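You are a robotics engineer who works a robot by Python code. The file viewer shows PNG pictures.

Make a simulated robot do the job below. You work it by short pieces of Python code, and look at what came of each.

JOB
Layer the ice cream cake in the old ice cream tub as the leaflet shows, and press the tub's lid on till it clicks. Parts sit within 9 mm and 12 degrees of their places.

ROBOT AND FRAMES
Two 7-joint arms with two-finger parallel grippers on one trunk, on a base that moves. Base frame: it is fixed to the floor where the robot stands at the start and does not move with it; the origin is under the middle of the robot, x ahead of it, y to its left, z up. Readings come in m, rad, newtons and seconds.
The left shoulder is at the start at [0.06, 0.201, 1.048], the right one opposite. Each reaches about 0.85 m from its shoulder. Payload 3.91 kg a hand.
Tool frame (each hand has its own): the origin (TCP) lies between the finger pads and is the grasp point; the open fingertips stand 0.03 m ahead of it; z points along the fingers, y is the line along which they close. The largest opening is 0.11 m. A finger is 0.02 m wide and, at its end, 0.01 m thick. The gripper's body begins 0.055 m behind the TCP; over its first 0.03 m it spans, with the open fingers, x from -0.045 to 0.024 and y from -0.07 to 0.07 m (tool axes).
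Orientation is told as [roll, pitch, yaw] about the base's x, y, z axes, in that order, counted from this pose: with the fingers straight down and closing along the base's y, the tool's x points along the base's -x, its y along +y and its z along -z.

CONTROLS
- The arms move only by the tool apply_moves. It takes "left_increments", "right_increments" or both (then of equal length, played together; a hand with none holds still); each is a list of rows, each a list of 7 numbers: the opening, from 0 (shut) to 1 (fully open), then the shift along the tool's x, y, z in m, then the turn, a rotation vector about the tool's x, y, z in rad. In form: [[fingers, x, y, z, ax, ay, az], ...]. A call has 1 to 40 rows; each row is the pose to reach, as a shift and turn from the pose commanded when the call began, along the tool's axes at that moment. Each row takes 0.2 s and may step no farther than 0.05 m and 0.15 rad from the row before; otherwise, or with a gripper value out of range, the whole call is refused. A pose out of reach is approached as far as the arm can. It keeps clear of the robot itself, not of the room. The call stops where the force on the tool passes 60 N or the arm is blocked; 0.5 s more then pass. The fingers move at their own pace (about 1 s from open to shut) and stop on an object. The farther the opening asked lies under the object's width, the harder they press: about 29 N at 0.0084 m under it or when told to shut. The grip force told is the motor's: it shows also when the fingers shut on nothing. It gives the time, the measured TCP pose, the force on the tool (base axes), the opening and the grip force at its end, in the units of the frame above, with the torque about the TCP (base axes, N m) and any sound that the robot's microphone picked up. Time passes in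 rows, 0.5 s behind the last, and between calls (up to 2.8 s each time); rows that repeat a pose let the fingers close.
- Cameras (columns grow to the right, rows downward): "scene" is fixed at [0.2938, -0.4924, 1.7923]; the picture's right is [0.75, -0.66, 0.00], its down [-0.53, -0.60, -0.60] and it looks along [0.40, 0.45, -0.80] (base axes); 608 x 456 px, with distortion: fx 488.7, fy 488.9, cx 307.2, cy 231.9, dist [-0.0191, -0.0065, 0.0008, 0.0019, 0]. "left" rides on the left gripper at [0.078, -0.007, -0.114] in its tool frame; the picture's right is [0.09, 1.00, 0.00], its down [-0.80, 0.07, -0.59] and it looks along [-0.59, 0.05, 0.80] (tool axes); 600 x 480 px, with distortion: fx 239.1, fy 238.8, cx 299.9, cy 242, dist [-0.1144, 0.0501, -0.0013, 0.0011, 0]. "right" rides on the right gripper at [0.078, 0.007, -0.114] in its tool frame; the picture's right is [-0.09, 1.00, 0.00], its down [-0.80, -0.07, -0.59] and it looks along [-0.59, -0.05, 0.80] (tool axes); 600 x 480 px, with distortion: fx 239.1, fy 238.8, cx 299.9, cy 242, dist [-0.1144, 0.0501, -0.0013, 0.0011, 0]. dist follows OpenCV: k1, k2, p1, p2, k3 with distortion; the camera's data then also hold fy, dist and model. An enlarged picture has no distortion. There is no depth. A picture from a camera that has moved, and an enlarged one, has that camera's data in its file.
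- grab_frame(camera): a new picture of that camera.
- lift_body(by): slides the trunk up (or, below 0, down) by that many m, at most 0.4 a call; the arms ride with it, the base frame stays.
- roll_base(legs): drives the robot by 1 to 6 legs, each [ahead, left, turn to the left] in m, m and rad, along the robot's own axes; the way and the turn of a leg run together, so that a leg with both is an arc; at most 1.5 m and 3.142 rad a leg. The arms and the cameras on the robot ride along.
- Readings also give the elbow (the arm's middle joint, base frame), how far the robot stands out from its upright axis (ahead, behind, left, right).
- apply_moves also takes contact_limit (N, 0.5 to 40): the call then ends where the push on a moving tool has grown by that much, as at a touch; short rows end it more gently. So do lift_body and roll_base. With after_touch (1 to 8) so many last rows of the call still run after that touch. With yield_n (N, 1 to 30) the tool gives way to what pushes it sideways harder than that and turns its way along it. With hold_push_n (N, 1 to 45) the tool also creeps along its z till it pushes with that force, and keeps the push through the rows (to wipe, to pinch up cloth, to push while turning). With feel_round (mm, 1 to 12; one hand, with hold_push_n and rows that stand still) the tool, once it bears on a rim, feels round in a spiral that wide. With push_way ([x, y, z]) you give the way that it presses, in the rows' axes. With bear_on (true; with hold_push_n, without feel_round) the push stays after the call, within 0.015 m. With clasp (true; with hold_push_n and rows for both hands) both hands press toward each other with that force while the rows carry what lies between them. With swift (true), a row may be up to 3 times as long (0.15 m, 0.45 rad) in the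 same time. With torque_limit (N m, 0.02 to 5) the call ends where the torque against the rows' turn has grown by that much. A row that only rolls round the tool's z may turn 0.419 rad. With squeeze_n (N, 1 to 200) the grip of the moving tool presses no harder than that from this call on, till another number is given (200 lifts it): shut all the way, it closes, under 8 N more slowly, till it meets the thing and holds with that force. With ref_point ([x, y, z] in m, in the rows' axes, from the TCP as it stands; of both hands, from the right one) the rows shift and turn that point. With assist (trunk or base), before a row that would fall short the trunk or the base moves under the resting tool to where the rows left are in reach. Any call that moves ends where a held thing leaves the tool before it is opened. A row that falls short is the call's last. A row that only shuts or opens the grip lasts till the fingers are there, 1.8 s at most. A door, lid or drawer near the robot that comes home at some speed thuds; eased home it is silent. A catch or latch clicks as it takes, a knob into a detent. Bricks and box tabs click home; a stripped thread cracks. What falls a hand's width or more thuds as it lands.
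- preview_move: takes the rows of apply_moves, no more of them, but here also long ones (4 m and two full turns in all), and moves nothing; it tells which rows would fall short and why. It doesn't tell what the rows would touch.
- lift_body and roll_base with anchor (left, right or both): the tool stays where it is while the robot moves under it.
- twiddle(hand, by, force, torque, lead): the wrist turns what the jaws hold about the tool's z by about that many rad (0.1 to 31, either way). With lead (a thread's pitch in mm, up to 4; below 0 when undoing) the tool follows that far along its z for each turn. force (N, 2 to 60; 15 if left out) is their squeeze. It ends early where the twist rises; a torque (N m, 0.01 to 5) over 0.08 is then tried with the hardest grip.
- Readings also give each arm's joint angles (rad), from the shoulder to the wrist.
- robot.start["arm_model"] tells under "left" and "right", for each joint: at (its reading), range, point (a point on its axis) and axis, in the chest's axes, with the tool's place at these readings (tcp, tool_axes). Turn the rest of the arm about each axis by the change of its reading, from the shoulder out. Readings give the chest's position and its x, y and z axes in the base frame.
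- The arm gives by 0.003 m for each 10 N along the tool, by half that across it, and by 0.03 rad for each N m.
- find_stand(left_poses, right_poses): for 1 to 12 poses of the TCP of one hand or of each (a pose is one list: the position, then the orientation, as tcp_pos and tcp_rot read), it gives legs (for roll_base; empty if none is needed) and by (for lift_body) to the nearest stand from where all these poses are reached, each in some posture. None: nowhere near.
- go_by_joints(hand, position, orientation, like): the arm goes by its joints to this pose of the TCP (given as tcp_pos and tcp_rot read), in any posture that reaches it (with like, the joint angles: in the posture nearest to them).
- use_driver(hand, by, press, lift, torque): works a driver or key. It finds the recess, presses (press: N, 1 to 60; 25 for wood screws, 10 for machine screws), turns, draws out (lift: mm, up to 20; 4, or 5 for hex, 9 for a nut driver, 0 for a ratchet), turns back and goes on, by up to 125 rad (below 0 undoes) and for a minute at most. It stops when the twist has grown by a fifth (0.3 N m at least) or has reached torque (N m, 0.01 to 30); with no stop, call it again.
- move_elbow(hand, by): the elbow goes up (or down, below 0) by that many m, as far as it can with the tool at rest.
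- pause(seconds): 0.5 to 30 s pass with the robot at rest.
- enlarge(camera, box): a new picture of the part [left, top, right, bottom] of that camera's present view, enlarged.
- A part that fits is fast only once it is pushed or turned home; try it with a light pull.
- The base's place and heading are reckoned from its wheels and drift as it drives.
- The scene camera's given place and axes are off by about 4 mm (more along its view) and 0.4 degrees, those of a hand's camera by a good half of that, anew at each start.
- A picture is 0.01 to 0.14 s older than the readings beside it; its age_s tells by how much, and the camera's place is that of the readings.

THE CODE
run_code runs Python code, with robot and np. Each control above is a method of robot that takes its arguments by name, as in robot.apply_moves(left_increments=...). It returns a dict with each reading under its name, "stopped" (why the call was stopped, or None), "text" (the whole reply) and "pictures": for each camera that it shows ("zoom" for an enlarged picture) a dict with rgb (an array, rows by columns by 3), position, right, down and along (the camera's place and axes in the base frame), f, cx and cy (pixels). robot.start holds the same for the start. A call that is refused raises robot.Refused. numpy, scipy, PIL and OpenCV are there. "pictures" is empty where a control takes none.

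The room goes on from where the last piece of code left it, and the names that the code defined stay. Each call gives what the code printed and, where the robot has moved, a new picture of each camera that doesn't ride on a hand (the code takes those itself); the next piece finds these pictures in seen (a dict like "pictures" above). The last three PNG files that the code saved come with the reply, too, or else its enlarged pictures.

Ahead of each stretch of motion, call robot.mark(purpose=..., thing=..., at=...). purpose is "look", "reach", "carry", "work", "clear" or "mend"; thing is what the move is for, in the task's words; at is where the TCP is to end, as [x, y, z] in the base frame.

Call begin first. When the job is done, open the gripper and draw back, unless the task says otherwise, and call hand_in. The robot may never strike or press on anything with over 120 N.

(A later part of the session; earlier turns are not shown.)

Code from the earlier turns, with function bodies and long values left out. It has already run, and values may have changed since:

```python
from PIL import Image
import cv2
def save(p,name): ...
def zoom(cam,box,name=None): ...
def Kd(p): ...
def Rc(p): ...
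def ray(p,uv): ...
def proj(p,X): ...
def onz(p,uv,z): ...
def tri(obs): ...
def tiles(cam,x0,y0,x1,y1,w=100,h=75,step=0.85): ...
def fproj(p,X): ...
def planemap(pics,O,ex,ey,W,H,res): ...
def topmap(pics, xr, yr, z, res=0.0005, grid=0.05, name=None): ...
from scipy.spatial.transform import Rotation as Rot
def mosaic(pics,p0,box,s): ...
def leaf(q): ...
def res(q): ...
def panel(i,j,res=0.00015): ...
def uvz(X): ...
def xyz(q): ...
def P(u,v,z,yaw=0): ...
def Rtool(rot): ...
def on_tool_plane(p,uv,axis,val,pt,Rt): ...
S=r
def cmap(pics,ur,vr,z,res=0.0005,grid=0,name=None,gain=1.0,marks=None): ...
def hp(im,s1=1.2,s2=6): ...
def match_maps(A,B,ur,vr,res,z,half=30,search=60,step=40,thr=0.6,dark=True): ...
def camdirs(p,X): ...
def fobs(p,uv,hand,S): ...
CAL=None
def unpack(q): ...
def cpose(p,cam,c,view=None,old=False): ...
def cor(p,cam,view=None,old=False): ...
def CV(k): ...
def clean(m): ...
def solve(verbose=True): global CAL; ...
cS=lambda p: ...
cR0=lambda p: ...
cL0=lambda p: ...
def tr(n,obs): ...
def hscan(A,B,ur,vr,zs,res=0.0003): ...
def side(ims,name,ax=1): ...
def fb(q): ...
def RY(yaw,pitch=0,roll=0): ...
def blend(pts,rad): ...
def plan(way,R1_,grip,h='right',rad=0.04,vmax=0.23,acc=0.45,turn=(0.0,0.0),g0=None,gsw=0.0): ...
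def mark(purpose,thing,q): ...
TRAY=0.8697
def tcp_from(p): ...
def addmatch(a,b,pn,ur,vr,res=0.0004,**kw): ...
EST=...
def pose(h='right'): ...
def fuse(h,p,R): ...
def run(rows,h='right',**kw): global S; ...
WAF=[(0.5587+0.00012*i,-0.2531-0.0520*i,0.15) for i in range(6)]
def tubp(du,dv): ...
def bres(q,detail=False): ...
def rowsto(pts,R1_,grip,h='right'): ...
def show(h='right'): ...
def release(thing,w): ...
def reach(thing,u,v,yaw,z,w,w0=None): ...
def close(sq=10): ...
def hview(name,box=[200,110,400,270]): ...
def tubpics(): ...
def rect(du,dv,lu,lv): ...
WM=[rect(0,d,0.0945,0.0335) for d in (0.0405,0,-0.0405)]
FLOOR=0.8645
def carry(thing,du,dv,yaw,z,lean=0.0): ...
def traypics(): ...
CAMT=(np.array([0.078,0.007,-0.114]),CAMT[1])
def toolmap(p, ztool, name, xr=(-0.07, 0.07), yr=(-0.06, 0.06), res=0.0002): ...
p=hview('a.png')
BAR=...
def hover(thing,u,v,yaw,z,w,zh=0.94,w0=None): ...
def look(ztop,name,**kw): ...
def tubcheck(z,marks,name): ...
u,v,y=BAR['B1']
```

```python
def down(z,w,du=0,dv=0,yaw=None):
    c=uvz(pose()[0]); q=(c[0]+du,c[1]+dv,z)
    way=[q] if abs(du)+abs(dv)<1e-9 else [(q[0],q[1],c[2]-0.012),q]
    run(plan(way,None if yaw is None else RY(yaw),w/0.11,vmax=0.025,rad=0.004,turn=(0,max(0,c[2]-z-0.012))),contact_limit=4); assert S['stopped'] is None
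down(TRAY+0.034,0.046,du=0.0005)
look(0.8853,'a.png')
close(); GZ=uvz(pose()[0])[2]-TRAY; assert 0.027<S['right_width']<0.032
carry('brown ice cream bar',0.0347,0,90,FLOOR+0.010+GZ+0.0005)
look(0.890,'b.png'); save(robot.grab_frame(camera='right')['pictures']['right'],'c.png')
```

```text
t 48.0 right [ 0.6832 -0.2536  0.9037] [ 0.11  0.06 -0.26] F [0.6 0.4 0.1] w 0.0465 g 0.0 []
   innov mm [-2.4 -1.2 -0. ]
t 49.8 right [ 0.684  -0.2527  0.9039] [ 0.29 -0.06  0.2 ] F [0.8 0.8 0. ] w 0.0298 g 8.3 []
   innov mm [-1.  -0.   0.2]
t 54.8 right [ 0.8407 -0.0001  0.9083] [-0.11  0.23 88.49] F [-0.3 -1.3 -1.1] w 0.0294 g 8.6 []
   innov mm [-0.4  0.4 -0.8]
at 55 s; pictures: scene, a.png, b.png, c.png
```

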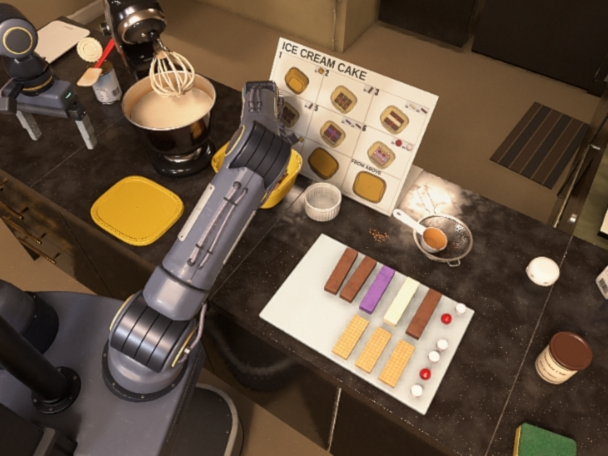

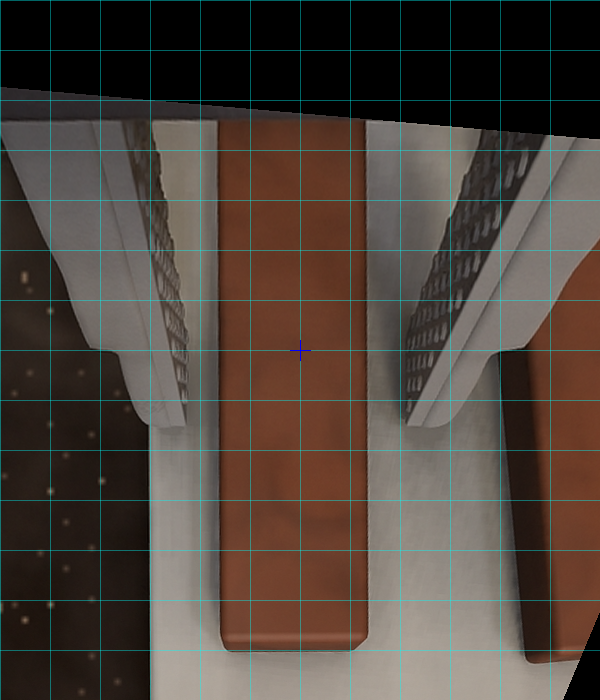

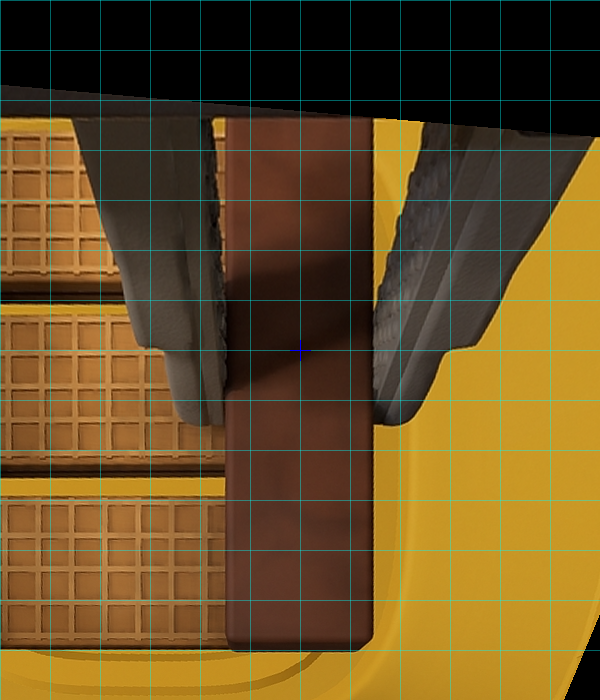

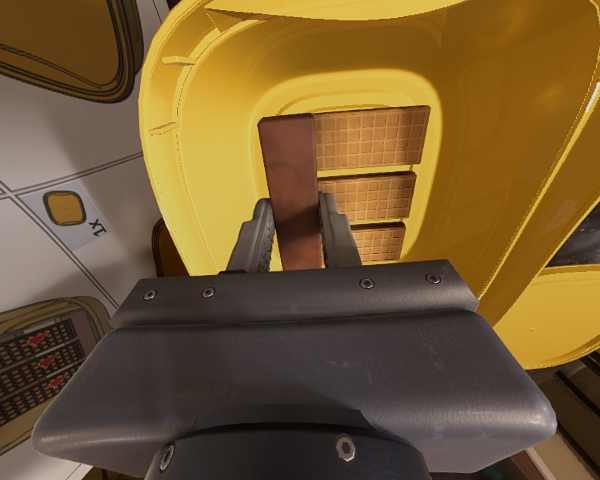

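```python
BM=[rect(d,0,0.0295,0.117) for d in (0.0347,0,-0.0347)]
release('brown ice cream bar',0.035); hview('a.png',[200,80,450,280])
u,v,y=BAR['B6']; hover('brown ice cream bar',u,v,y,0.904,0.042,w0=0.035)
look(0.8853,'b.png'); tubcheck(0.890,BM,'c.png')
```

```text
t 55.5 right [ 0.8406 -0.0005  0.9085] [ 0.    0.23 88.49] F [ 0.1  0.3 -0.2] w 0.0353 g 0.0 []
   innov mm [-0.3 -0.1 -0.4]
t 60.4 right [ 0.6877 -0.5119  0.9394] [-0.06  0.    0.2 ] F [-0.5 -0.2  1.5] w 0.0425 g 0.0 []
   innov mm [ 1.9  0.6 -0.6]
at 60 s; pictures: scene, a.png, b.png, c.png
```

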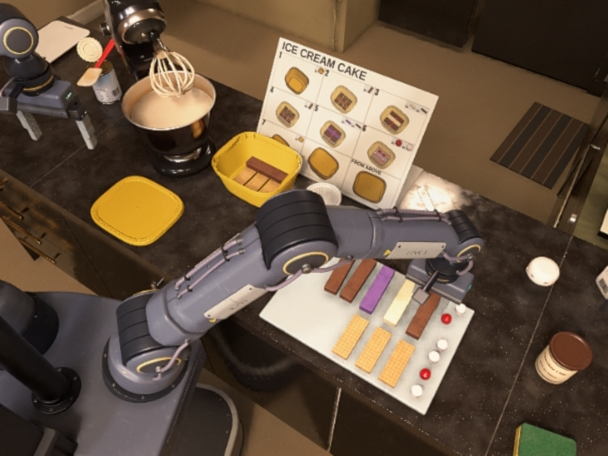

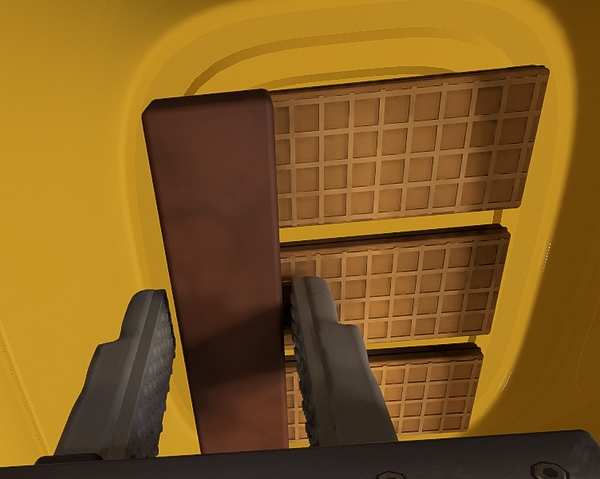

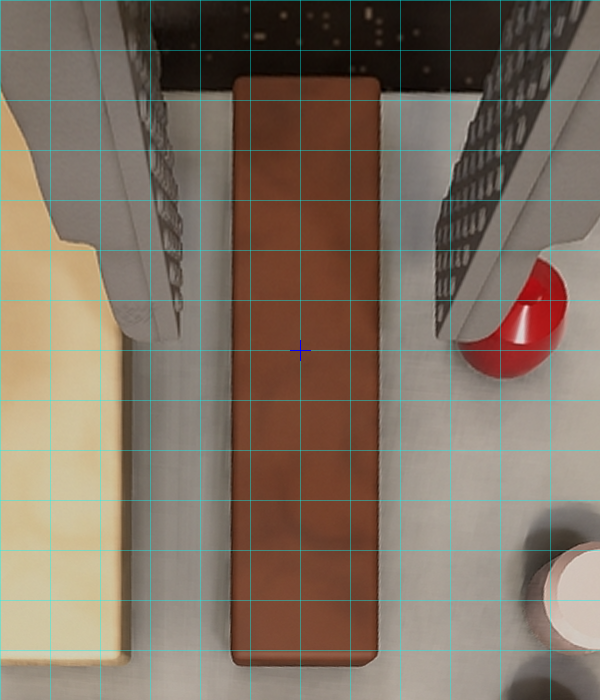

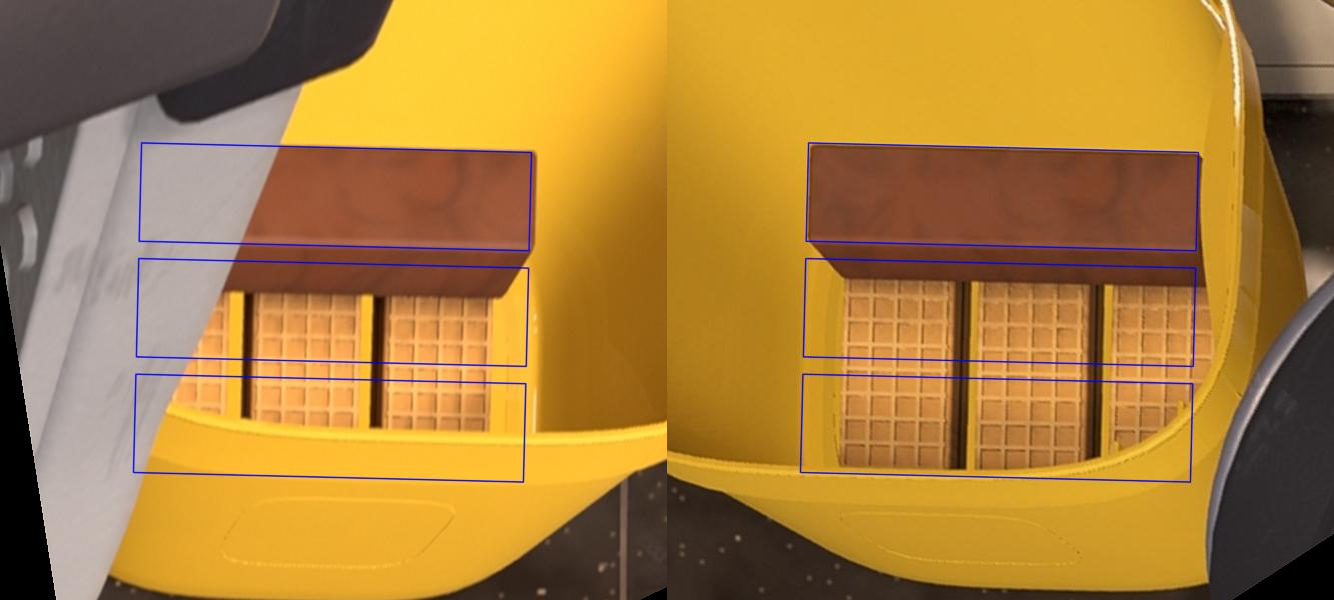

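```python
down(TRAY+0.034,0.036,du=-0.003,dv=-0.0005)
look(0.8853,'a.png')
close(); GZ=uvz(pose()[0])[2]-TRAY; assert 0.027<S['right_width']<0.032
carry('brown ice cream bar',-0.0347,0,90,FLOOR+0.010+GZ+0.0003); assert abs(S['right_force'][2])<8
release('brown ice cream bar',0.035)
u,v,y=BAR['W']; hover('white ice cream bar',u,v,y,0.910,0.046,w0=0.035)
look(0.8853,'b.png'); tubcheck(0.890,BM,'c.png')
```

```text
t 62.4 right [ 0.6832 -0.5115  0.9037] [-0.06  0.    0.2 ] F [ 0.6 -0.7 -0.3] w 0.0365 g 0.0 []
   innov mm [-0.1  1.4 -0. ]
t 63.6 right [ 0.6833 -0.5113  0.904 ] [-0.29  0.17  0.37] F [-0.8  0.   0.7] w 0.0296 g 8.2 []
   innov mm [0.1 1.2 0.3]
t 68.0 right [0.7705 0.0035 0.9107] [ 0.   -0.11 88.43] F [-0.6 -0.4 -0.8] w 0.0296 g 8.1 []
   innov mm [-1.2  2.3  1.8]
t 69.4 right [0.7701 0.0034 0.911 ] [ 0.11 -0.11 88.43] F [ 0.7 -0.1  0.4] w 0.0352 g 0.1 []
   innov mm [-1.3  1.6  1.7]
t 73.7 right [ 0.6884 -0.4609  0.9426] [ 0.   -0.06  0.37] F [ 0.1  0.1 -0.1] w 0.0465 g 0.0 []
   innov mm [ 2.8 -0.4  2.6]
at 74 s; pictures: scene, a.png, b.png, c.png
```

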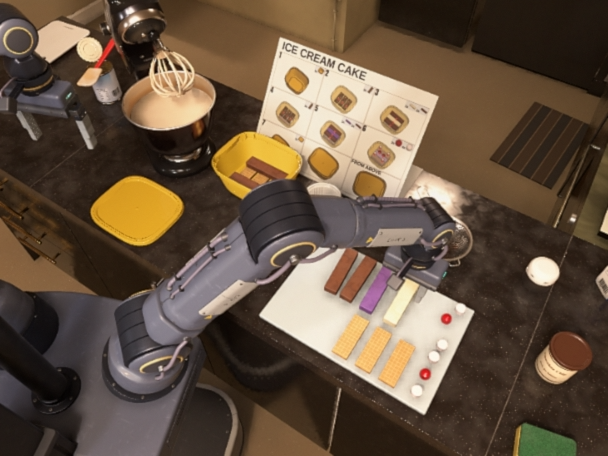

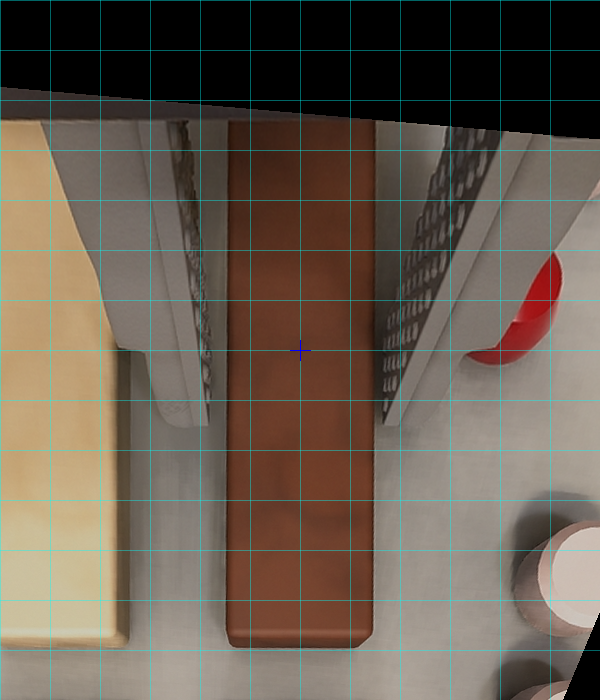

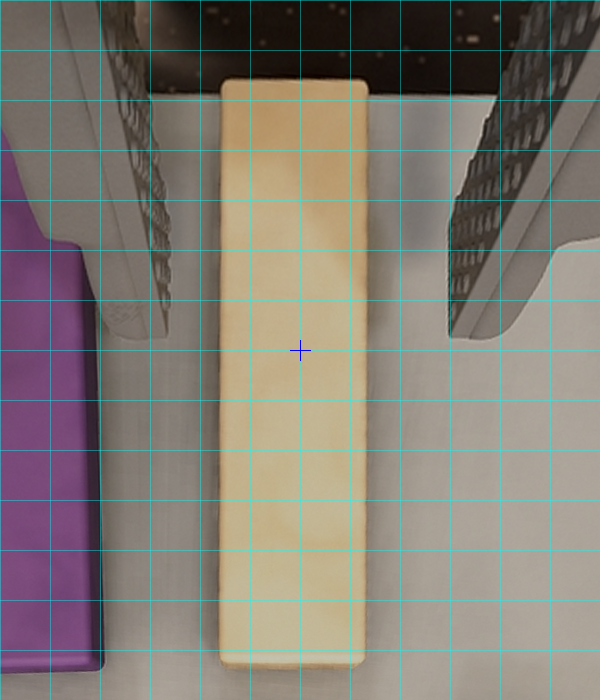

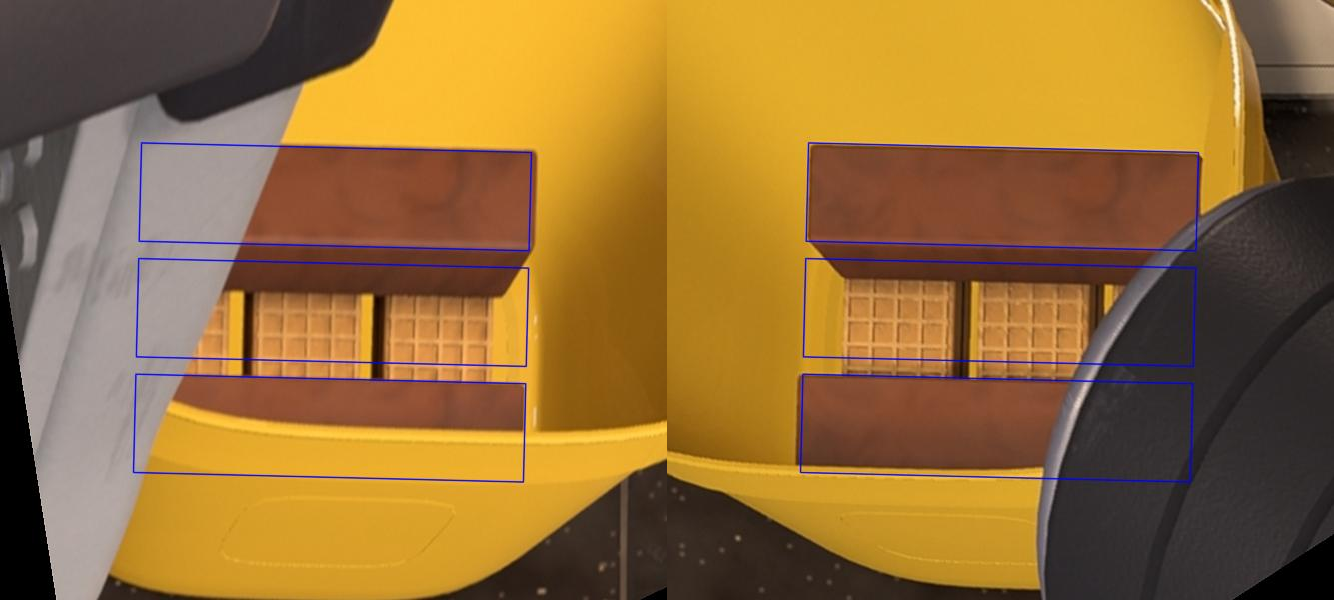

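```python
def run(rows,h='right',**kw):
    global S
    S=robot.apply_moves(**{h+'_increments':rows},**kw)
    e=EST[h]; l=np.array(rows[-1]); e[0]=e[0]+e[1]@l[1:4]; e[1]=e[1]@Rot.from_rotvec(l[4:]).as_matrix()
    d=np.linalg.norm(l[1:4]); k=0.1 if d<0.002 else 0.35 if d<0.1 else 0.7
    if S['stopped'] or 'hold_push_n' in kw or 'yield_n' in kw: k=1
    p=np.array(S[h+'_tcp_pos']);R=Rtool(S[h+'_tcp_rot'])
    if h=='right' and k>0.2:
        p2,R2_=tcp_from(robot.grab_frame(camera=h)['pictures'][h]); p=(p+p2)/2
    inn=uvz(p-e[0])*1000
    e[0]=e[0]+k*(p-e[0]); e[1]=e[1]@Rot.from_rotvec((0.3 if k<1 else 0.5)*Rot.from_matrix(e[1].T@R).as_rotvec()).as_matrix()
    show(h); print('   innov mm',np.round(inn,1)); return S
p2,_=tcp_from(robot.grab_frame(camera='right')['pictures']['right']); print(uvz(p2),uvz(pose()[0]))
EST['right'][0]=(EST['right'][0]+p2+np.array(S['right_tcp_pos']))/3
down(0.9095,0.046,du=-0.0038,dv=0.001)
look(0.8853,'a.png')
close(); assert 0.027<S['right_width']<0.032
carry('white ice cream bar',0,0,90,0.890+0.0312)
look(0.896,'b.png'); hview('c.png',[170,80,430,288]);
```

```text
[ 0.6887 -0.4636  0.942 ] [ 0.6863 -0.4606  0.9406]
t 75.6 right [ 0.6832 -0.4587  0.9075] [ 0.   -0.06  0.37] F [-0.8 -0.8  0.5] w 0.0465 g 0.1 []
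   innov mm [-0.7  1.3 -1.9]
t 77.4 right [ 0.6831 -0.459   0.9078] [-0.11  0.17  0.31] F [ 0.3 -0.6  0.7] w 0.0293 g 8.4 []
   innov mm [-0.7  1.2 -1. ]
t 82.1 right [ 0.8065 -0.0002  0.921 ] [ 0.06 -0.17 88.43] F [0.4 1.  2.2] w 0.0293 g 8.3 []
   innov mm [-0.5 -0.4  0.3]
at 82 s; pictures: scene, a.png, b.png, c.png
```

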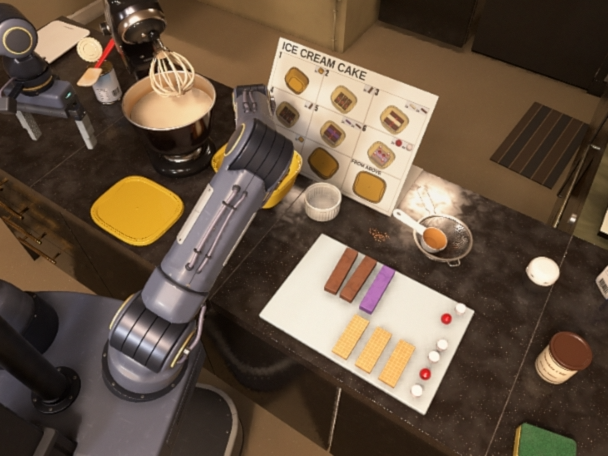

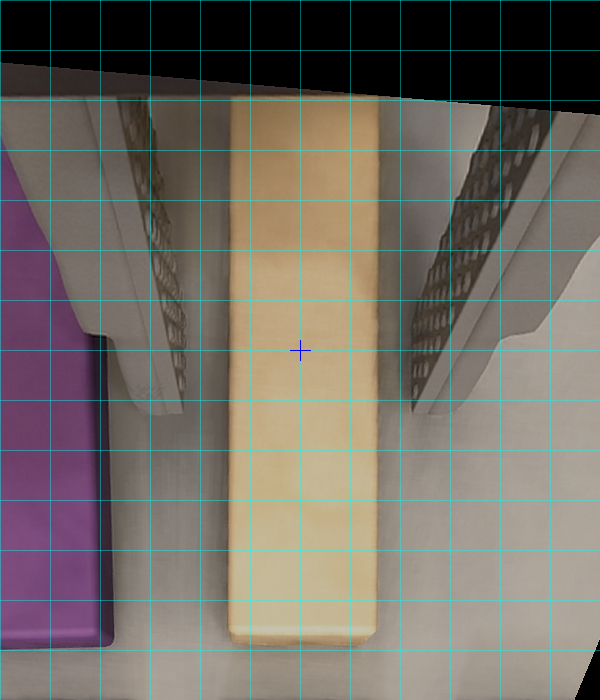

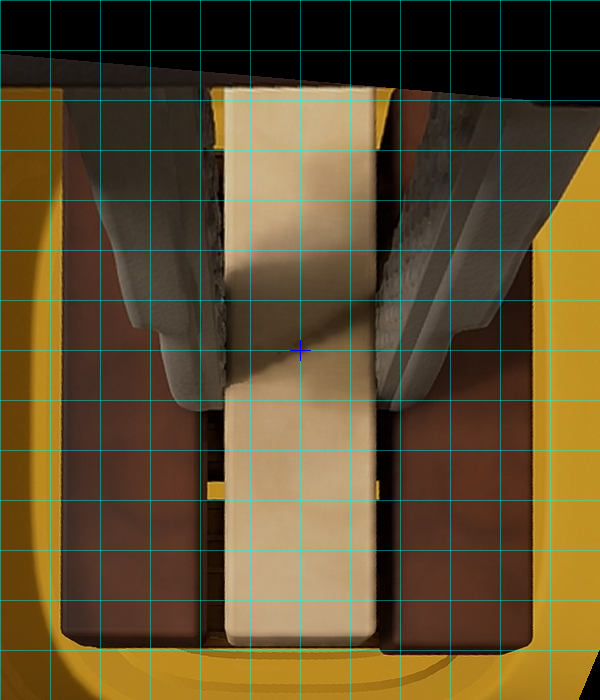

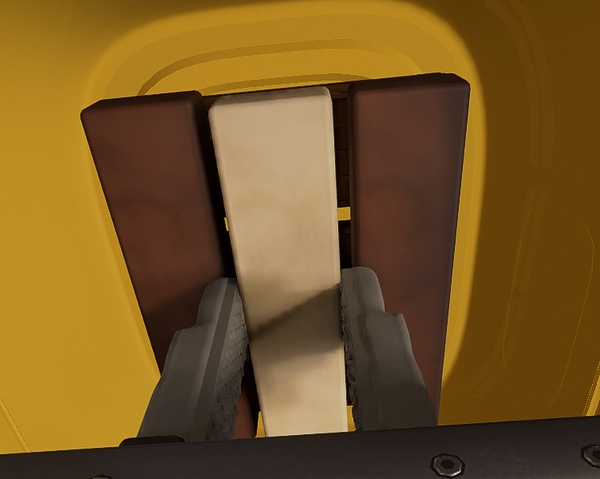

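```python
def release_up(thing,w,up=0.001):
    mark('clear',thing,uvz(pose()[0])+[0,0,up]); run([[0,0,0,-up,0,0,0],[w/0.11,0,0,-up,0,0,0]])
release_up('white ice cream bar',0.035); hview('a.png',[170,80,430,288])
u,v,y=WAF[3]; hover('wafer',u,v,y,0.903,0.042,zh=0.932,w0=0.035)
look(0.8798,'b.png'); tubcheck(0.8905,BM,'c.png')
```

```text
t 82.8 right [ 0.8069 -0.0001  0.9209] [ 0.06 -0.17 88.43] F [-0.1 -0.5  1.9] w 0.0356 g 0.0 []
   innov mm [ 0.9 -0.3 -1.5]
t 86.9 right [ 0.5597 -0.4098  0.9301] [ 0.06 -0.34  0.49] F [ 0.5  0.7 -0.3] w 0.0425 g 0.0 []
   innov mm [ 0.5 -1.8 -1.5]
at 87 s; pictures: scene, a.png, b.png, c.png
```

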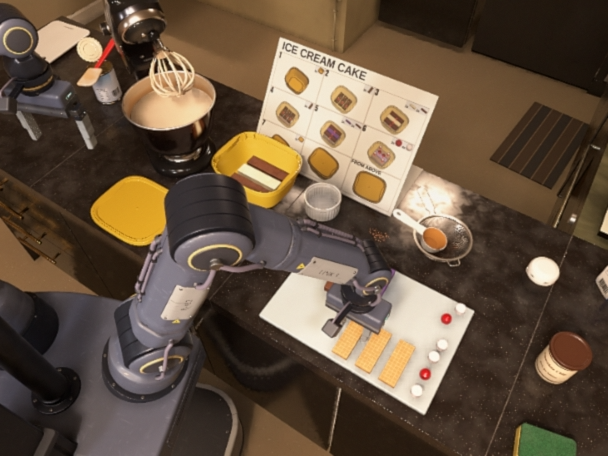

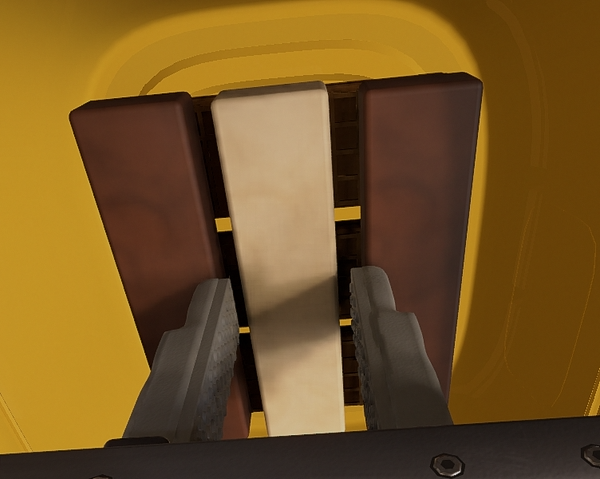

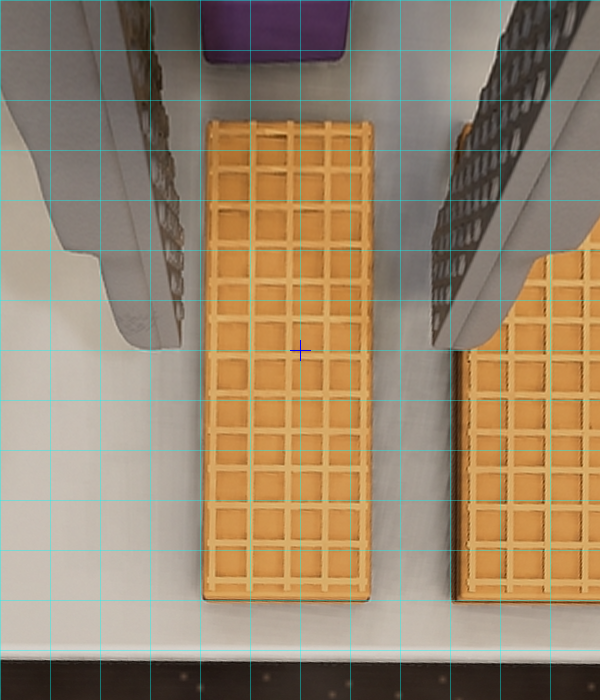

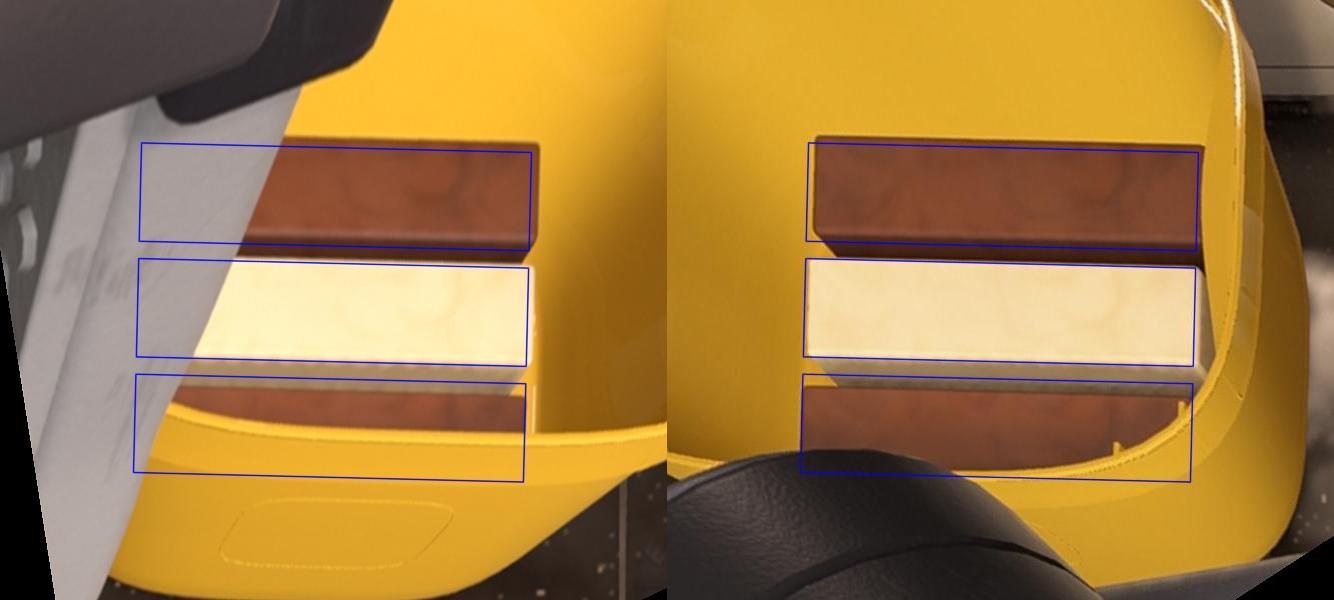

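```python
L2=0.891
down(TRAY+0.033,0.042,du=-0.0012,dv=0.0022,yaw=0.0)
look(0.8798,'a.png')
close(); GZ=uvz(pose()[0])[2]-TRAY; assert 0.031<S['right_width']<0.035
carry('wafer',0,0.0405,0,L2+GZ+0.0005,lean=0.012); assert abs(S['right_force'][2])<8
release('wafer',0.040)
u,v,y=WAF[4]; hover('wafer',u,v,y,0.903,0.042,zh=0.932,w0=0.040)
look(0.8798,'b.png'); tubcheck(0.901,WM,'c.png')
```

```text
t 88.7 right [ 0.5579 -0.4077  0.9037] [ 0.06 -0.29  0.03] F [ 0.5  0.4 -0.2] w 0.0425 g 0.1 []
   innov mm [-0.6 -0.1  1.3]
t 90.2 right [ 0.5581 -0.4075  0.9041] [-0.11 -0.06  0.14] F [-0.4 -0.5 -0.3] w 0.0337 g 8.4 []
   innov mm [0.1 0.7 1. ]
t 94.2 right [0.8087 0.0418 0.9252] [-0.34  0.23 -1.52] F [0.2 0.  0.8] w 0.0337 g 8.0 []
   innov mm [1.6 0.3 0.4]
t 94.8 right [0.8094 0.0412 0.924 ] [-0.34  0.23 -1.52] F [-0.8  0.4  0. ] w 0.0405 g 0.0 []
   innov mm [ 1.   0.1 -1.3]
t 99.6 right [ 0.5589 -0.4597  0.9282] [ 0.17 -0.17  0.08] F [ 0.5 -0.4  0.5] w 0.0405 g 0.1 []
   innov mm [-0.1  0.9 -3.1]
at 100 s; pictures: scene, a.png, b.png, c.png
```

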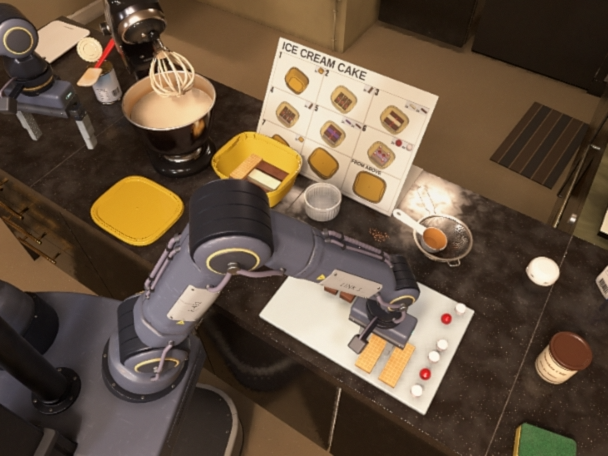

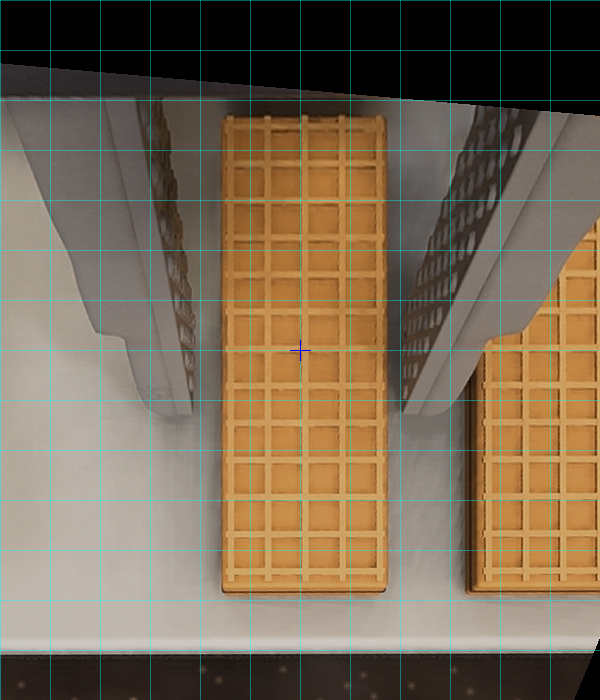

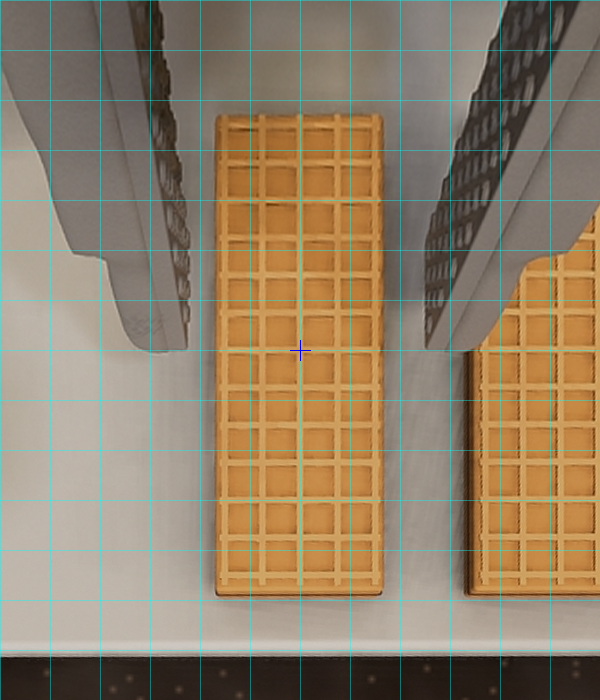

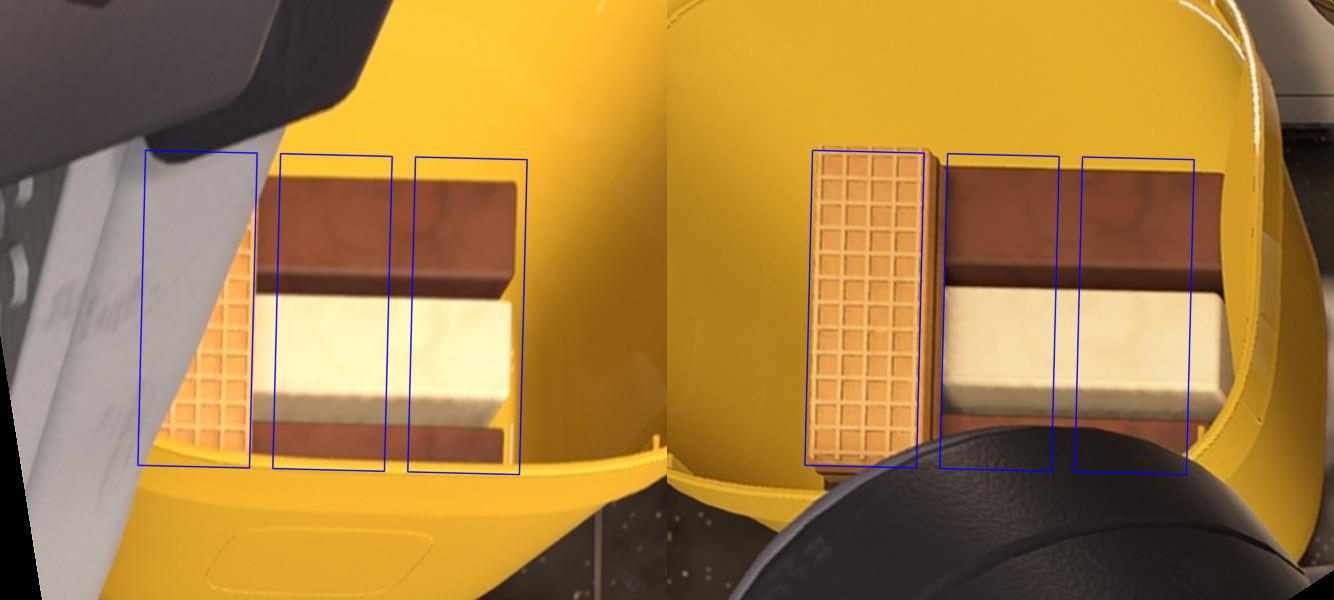

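```python
down(TRAY+0.033,0.040)
look(0.8798,'a.png')
close(); GZ=uvz(pose()[0])[2]-TRAY; assert 0.031<S['right_width']<0.035
carry('wafer',0,-0.0405,0,L2+GZ+0.0002); assert abs(S['right_force'][2])<8
release('wafer',0.040)
u,v,y=WAF[5]; hover('wafer',u,v,y,0.9045,0.046,zh=0.934,w0=0.040)
look(0.8798,'b.png'); tubcheck(0.9005,WM,'c.png')
```

```text
t 101.2 right [ 0.5601 -0.4598  0.9011] [ 0.17 -0.17  0.2 ] F [-0.1 -0.4 -0.2] w 0.0405 g 0.0 []
   innov mm [ 1.1 -0.3 -0.8]
t 102.6 right [ 0.5604 -0.4596  0.9014] [ 0.11 -0.06  0.08] F [ 0.5  0.2 -1.7] w 0.0334 g 8.6 []
   innov mm [ 0.8  1.  -1. ]
t 107.2 right [ 0.8048 -0.04    0.9246] [-0.17  0.   -1.58] F [ 0.3 -0.2 -0.5] w 0.0334 g 7.8 []
   innov mm [-1.1 -0.1  0.9]
t 107.8 right [ 0.8055 -0.0403  0.925 ] [-0.17  0.   -1.58] F [0.1 0.2 0.2] w 0.0403 g 0.0 []
   innov mm [ 0.9 -0.2  0.6]
t 112.3 right [ 0.5606 -0.5135  0.9346] [0.11 0.29 0.03] F [0.4 0.7 0.5] w 0.0467 g 0.1 []
   innov mm [ 1.2 -0.7  0.7]
at 112 s; pictures: scene, a.png, b.png, c.png
```

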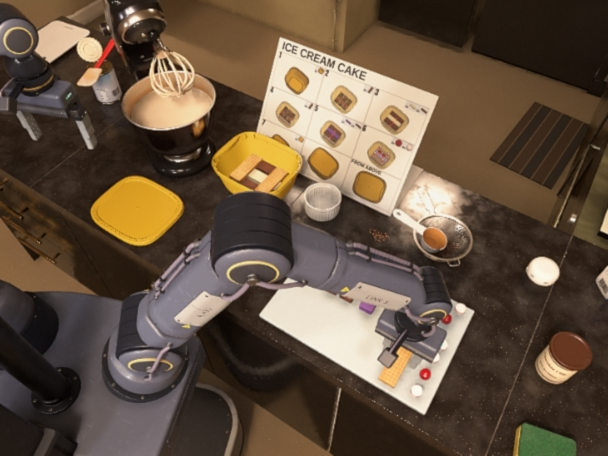

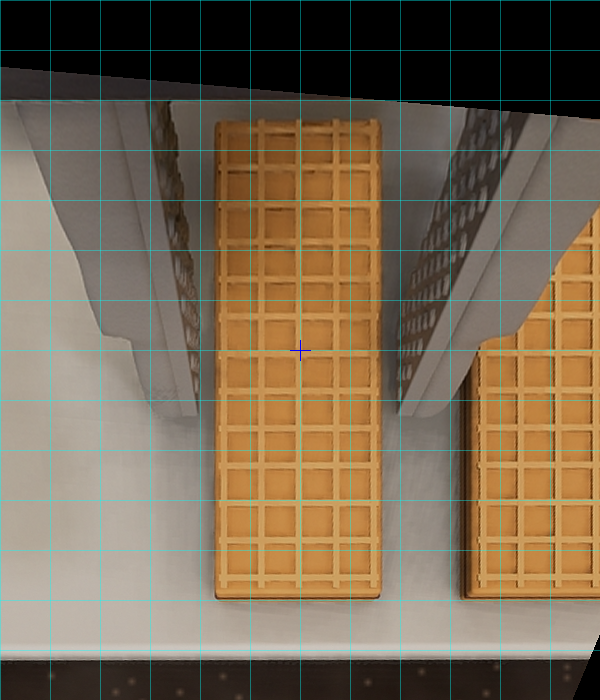

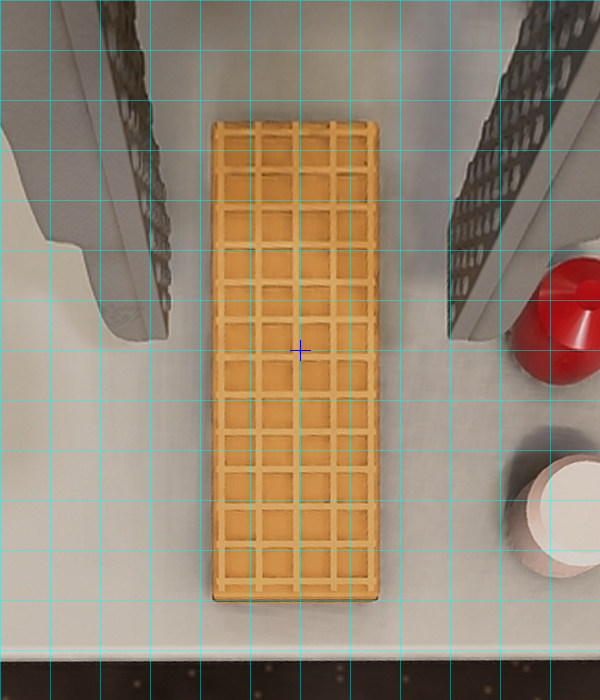

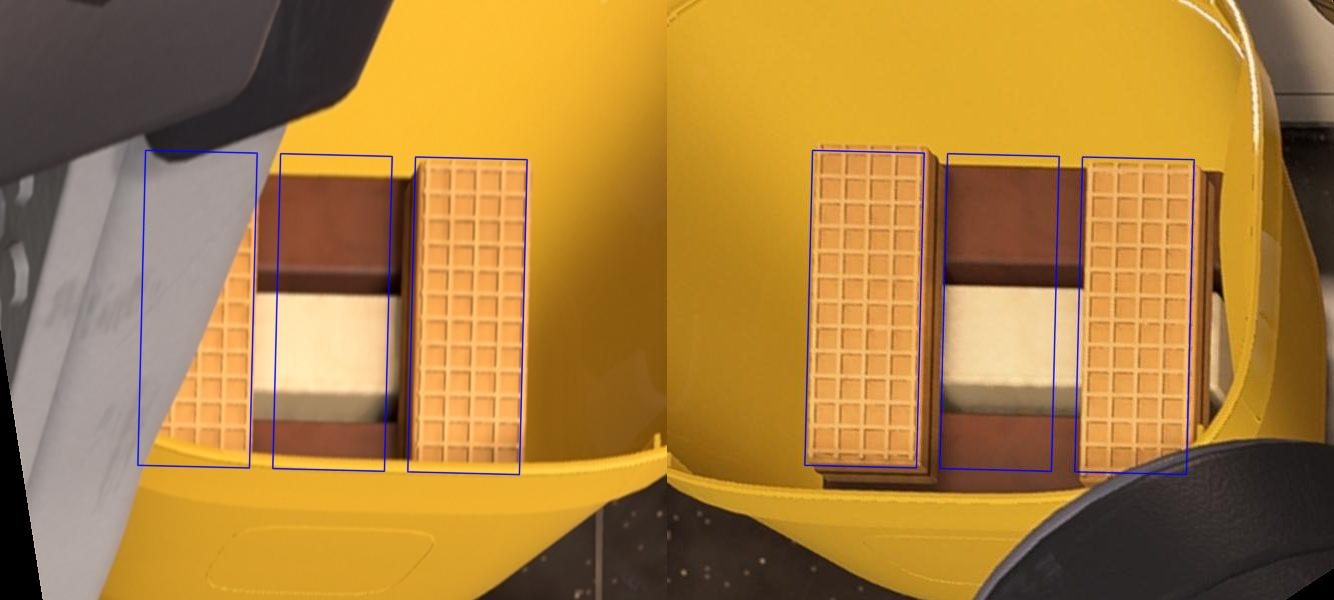

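```python
down(0.9047,0.046,du=-0.0015,dv=0.0007)
look(0.8798,'a.png')
close(); assert 0.031<S['right_width']<0.035
carry('wafer',0,-0.0005,0,0.901+0.032)
look(0.908,'b.png');
```

```text
t 114.1 right [ 0.5601 -0.5119  0.9023] [0.11 0.29 0.03] F [-0.5 -0.2 -0.3] w 0.0467 g 0.0 []
   innov mm [ 1.2  0.6 -2.5]
t 115.7 right [ 0.5595 -0.5121  0.9034] [0.06 0.17 0.26] F [0.5 0.4 0.4] w 0.0336 g 8.5 []
   innov mm [ 0.4  0.5 -0.4]
t 119.8 right [0.8034 0.0004 0.934 ] [ 0.06 -0.23 -1.23] F [-0.3 -0.7  1.2] w 0.0336 g 8.6 []
   innov mm [-3.1  0.3  1.1]
at 120 s; pictures: scene, a.png, b.png
```

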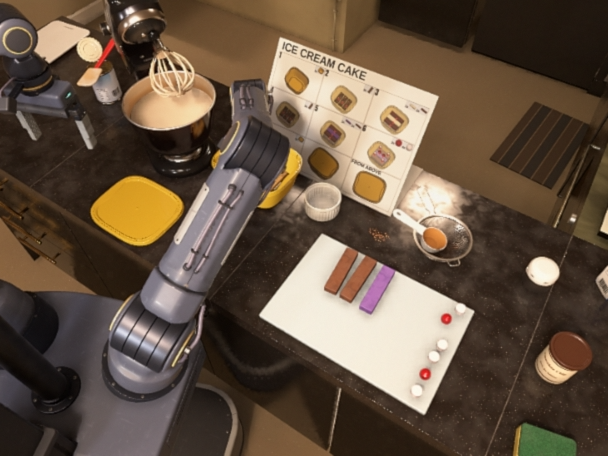

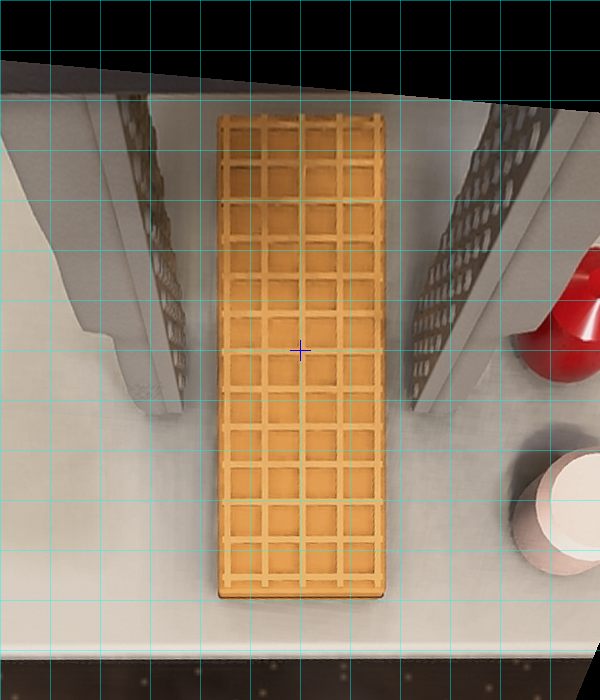

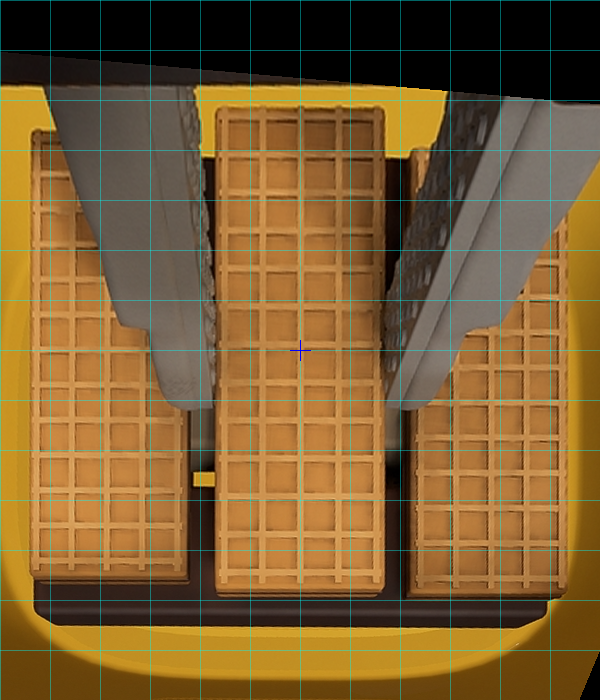

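```python
mark('clear','wafer',uvz(pose()[0])+[0.002,0,0]); run([[0,-0.002,0,0,0,0,0],[0.039/0.11,-0.002,0,0,0,0,0]])
look(0.901,'a.png')
u,v,y=BAR['B2']; a=np.radians(y); OFF=0.018
u+=OFF*np.cos(a); v+=OFF*np.sin(a)+0.0015
hover('brown ice cream bar',u,v,y,0.905,0.0355,zh=0.932,w0=0.039)
look(0.8853,'b.png',xr=(-0.055,0.085)); tubcheck(0.9005,WM,'c.png')
```

```text
t 121.4 right [ 0.8059 -0.0007  0.9341] [ 0.06 -0.23 -1.23] F [-0.5 -0.3  0.2] w 0.0396 g 0.0 []
   innov mm [-0.2 -1.1  0.7]
t 124.3 right [ 0.7015 -0.3126  0.9315] [-0.17  0.06  4.55] F [-0.  -0.1  0.3] w 0.0353 g 0.1 []
   innov mm [ 0.2 -1.3 -0.2]
at 124 s; pictures: scene, a.png, b.png, c.png
```

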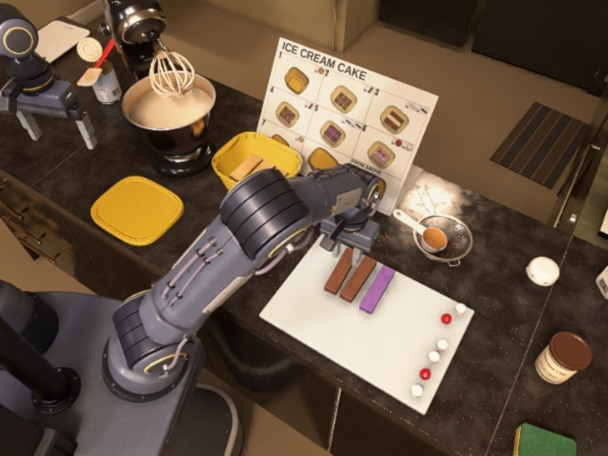

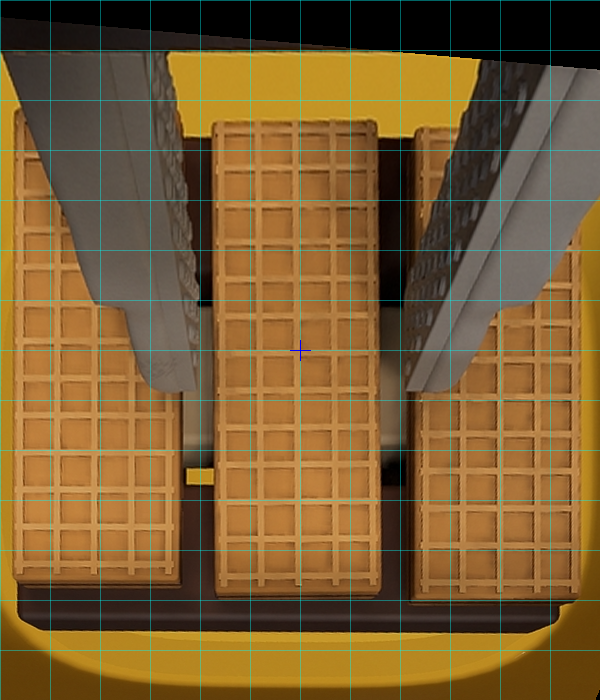

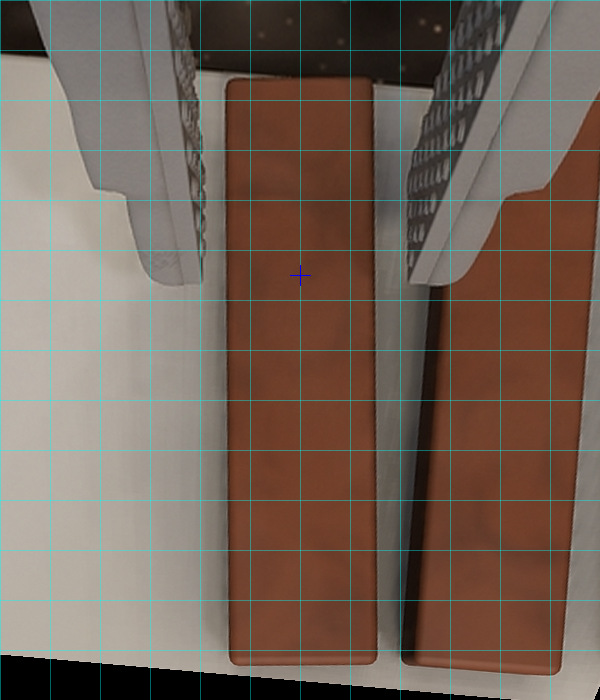

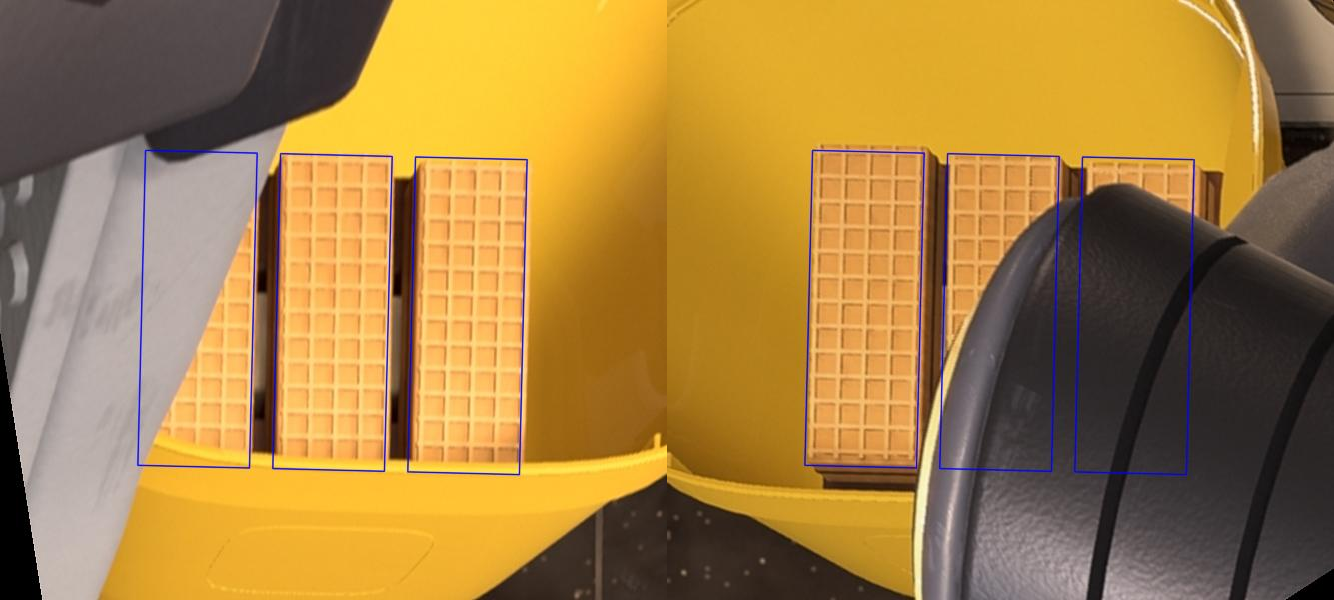

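```python
L3=0.901
down(TRAY+0.035,0.0355,du=-0.0001,dv=0.0013,yaw=4.9)
look(0.8853,'a.png',xr=(-0.055,0.085))
close(14); GZ=uvz(pose()[0])[2]-TRAY; assert 0.027<S['right_width']<0.032
carry('brown ice cream bar',0.0347,0.0188,90,L3+GZ+0.0003); assert abs(S['right_force'][2])<8
look(0.917,'b.png',xr=(-0.055,0.085)); tubcheck(0.917,BM,'c.png')
```

```text
t 125.9 right [ 0.7028 -0.3115  0.9044] [-0.11  0.    5.13] F [-0.5  0.1 -0.6] w 0.0353 g 0.0 []
   innov mm [ 1.1 -1.  -0.3]
t 127.0 right [ 0.7025 -0.3115  0.9044] [-0.17  0.23  5.07] F [-0.3 -0.1  0.2] w 0.0292 g 13.8 []
   innov mm [ 0.9  0.  -0.2]
t 130.9 right [0.8426 0.0208 0.9357] [-0.06 -0.4  88.78] F [ 0.3 -0.6 -1.7] w 0.0292 g 13.8 []
   innov mm [ 1.5  2.1 -0.3]
at 131 s; pictures: scene, a.png, b.png, c.png
```

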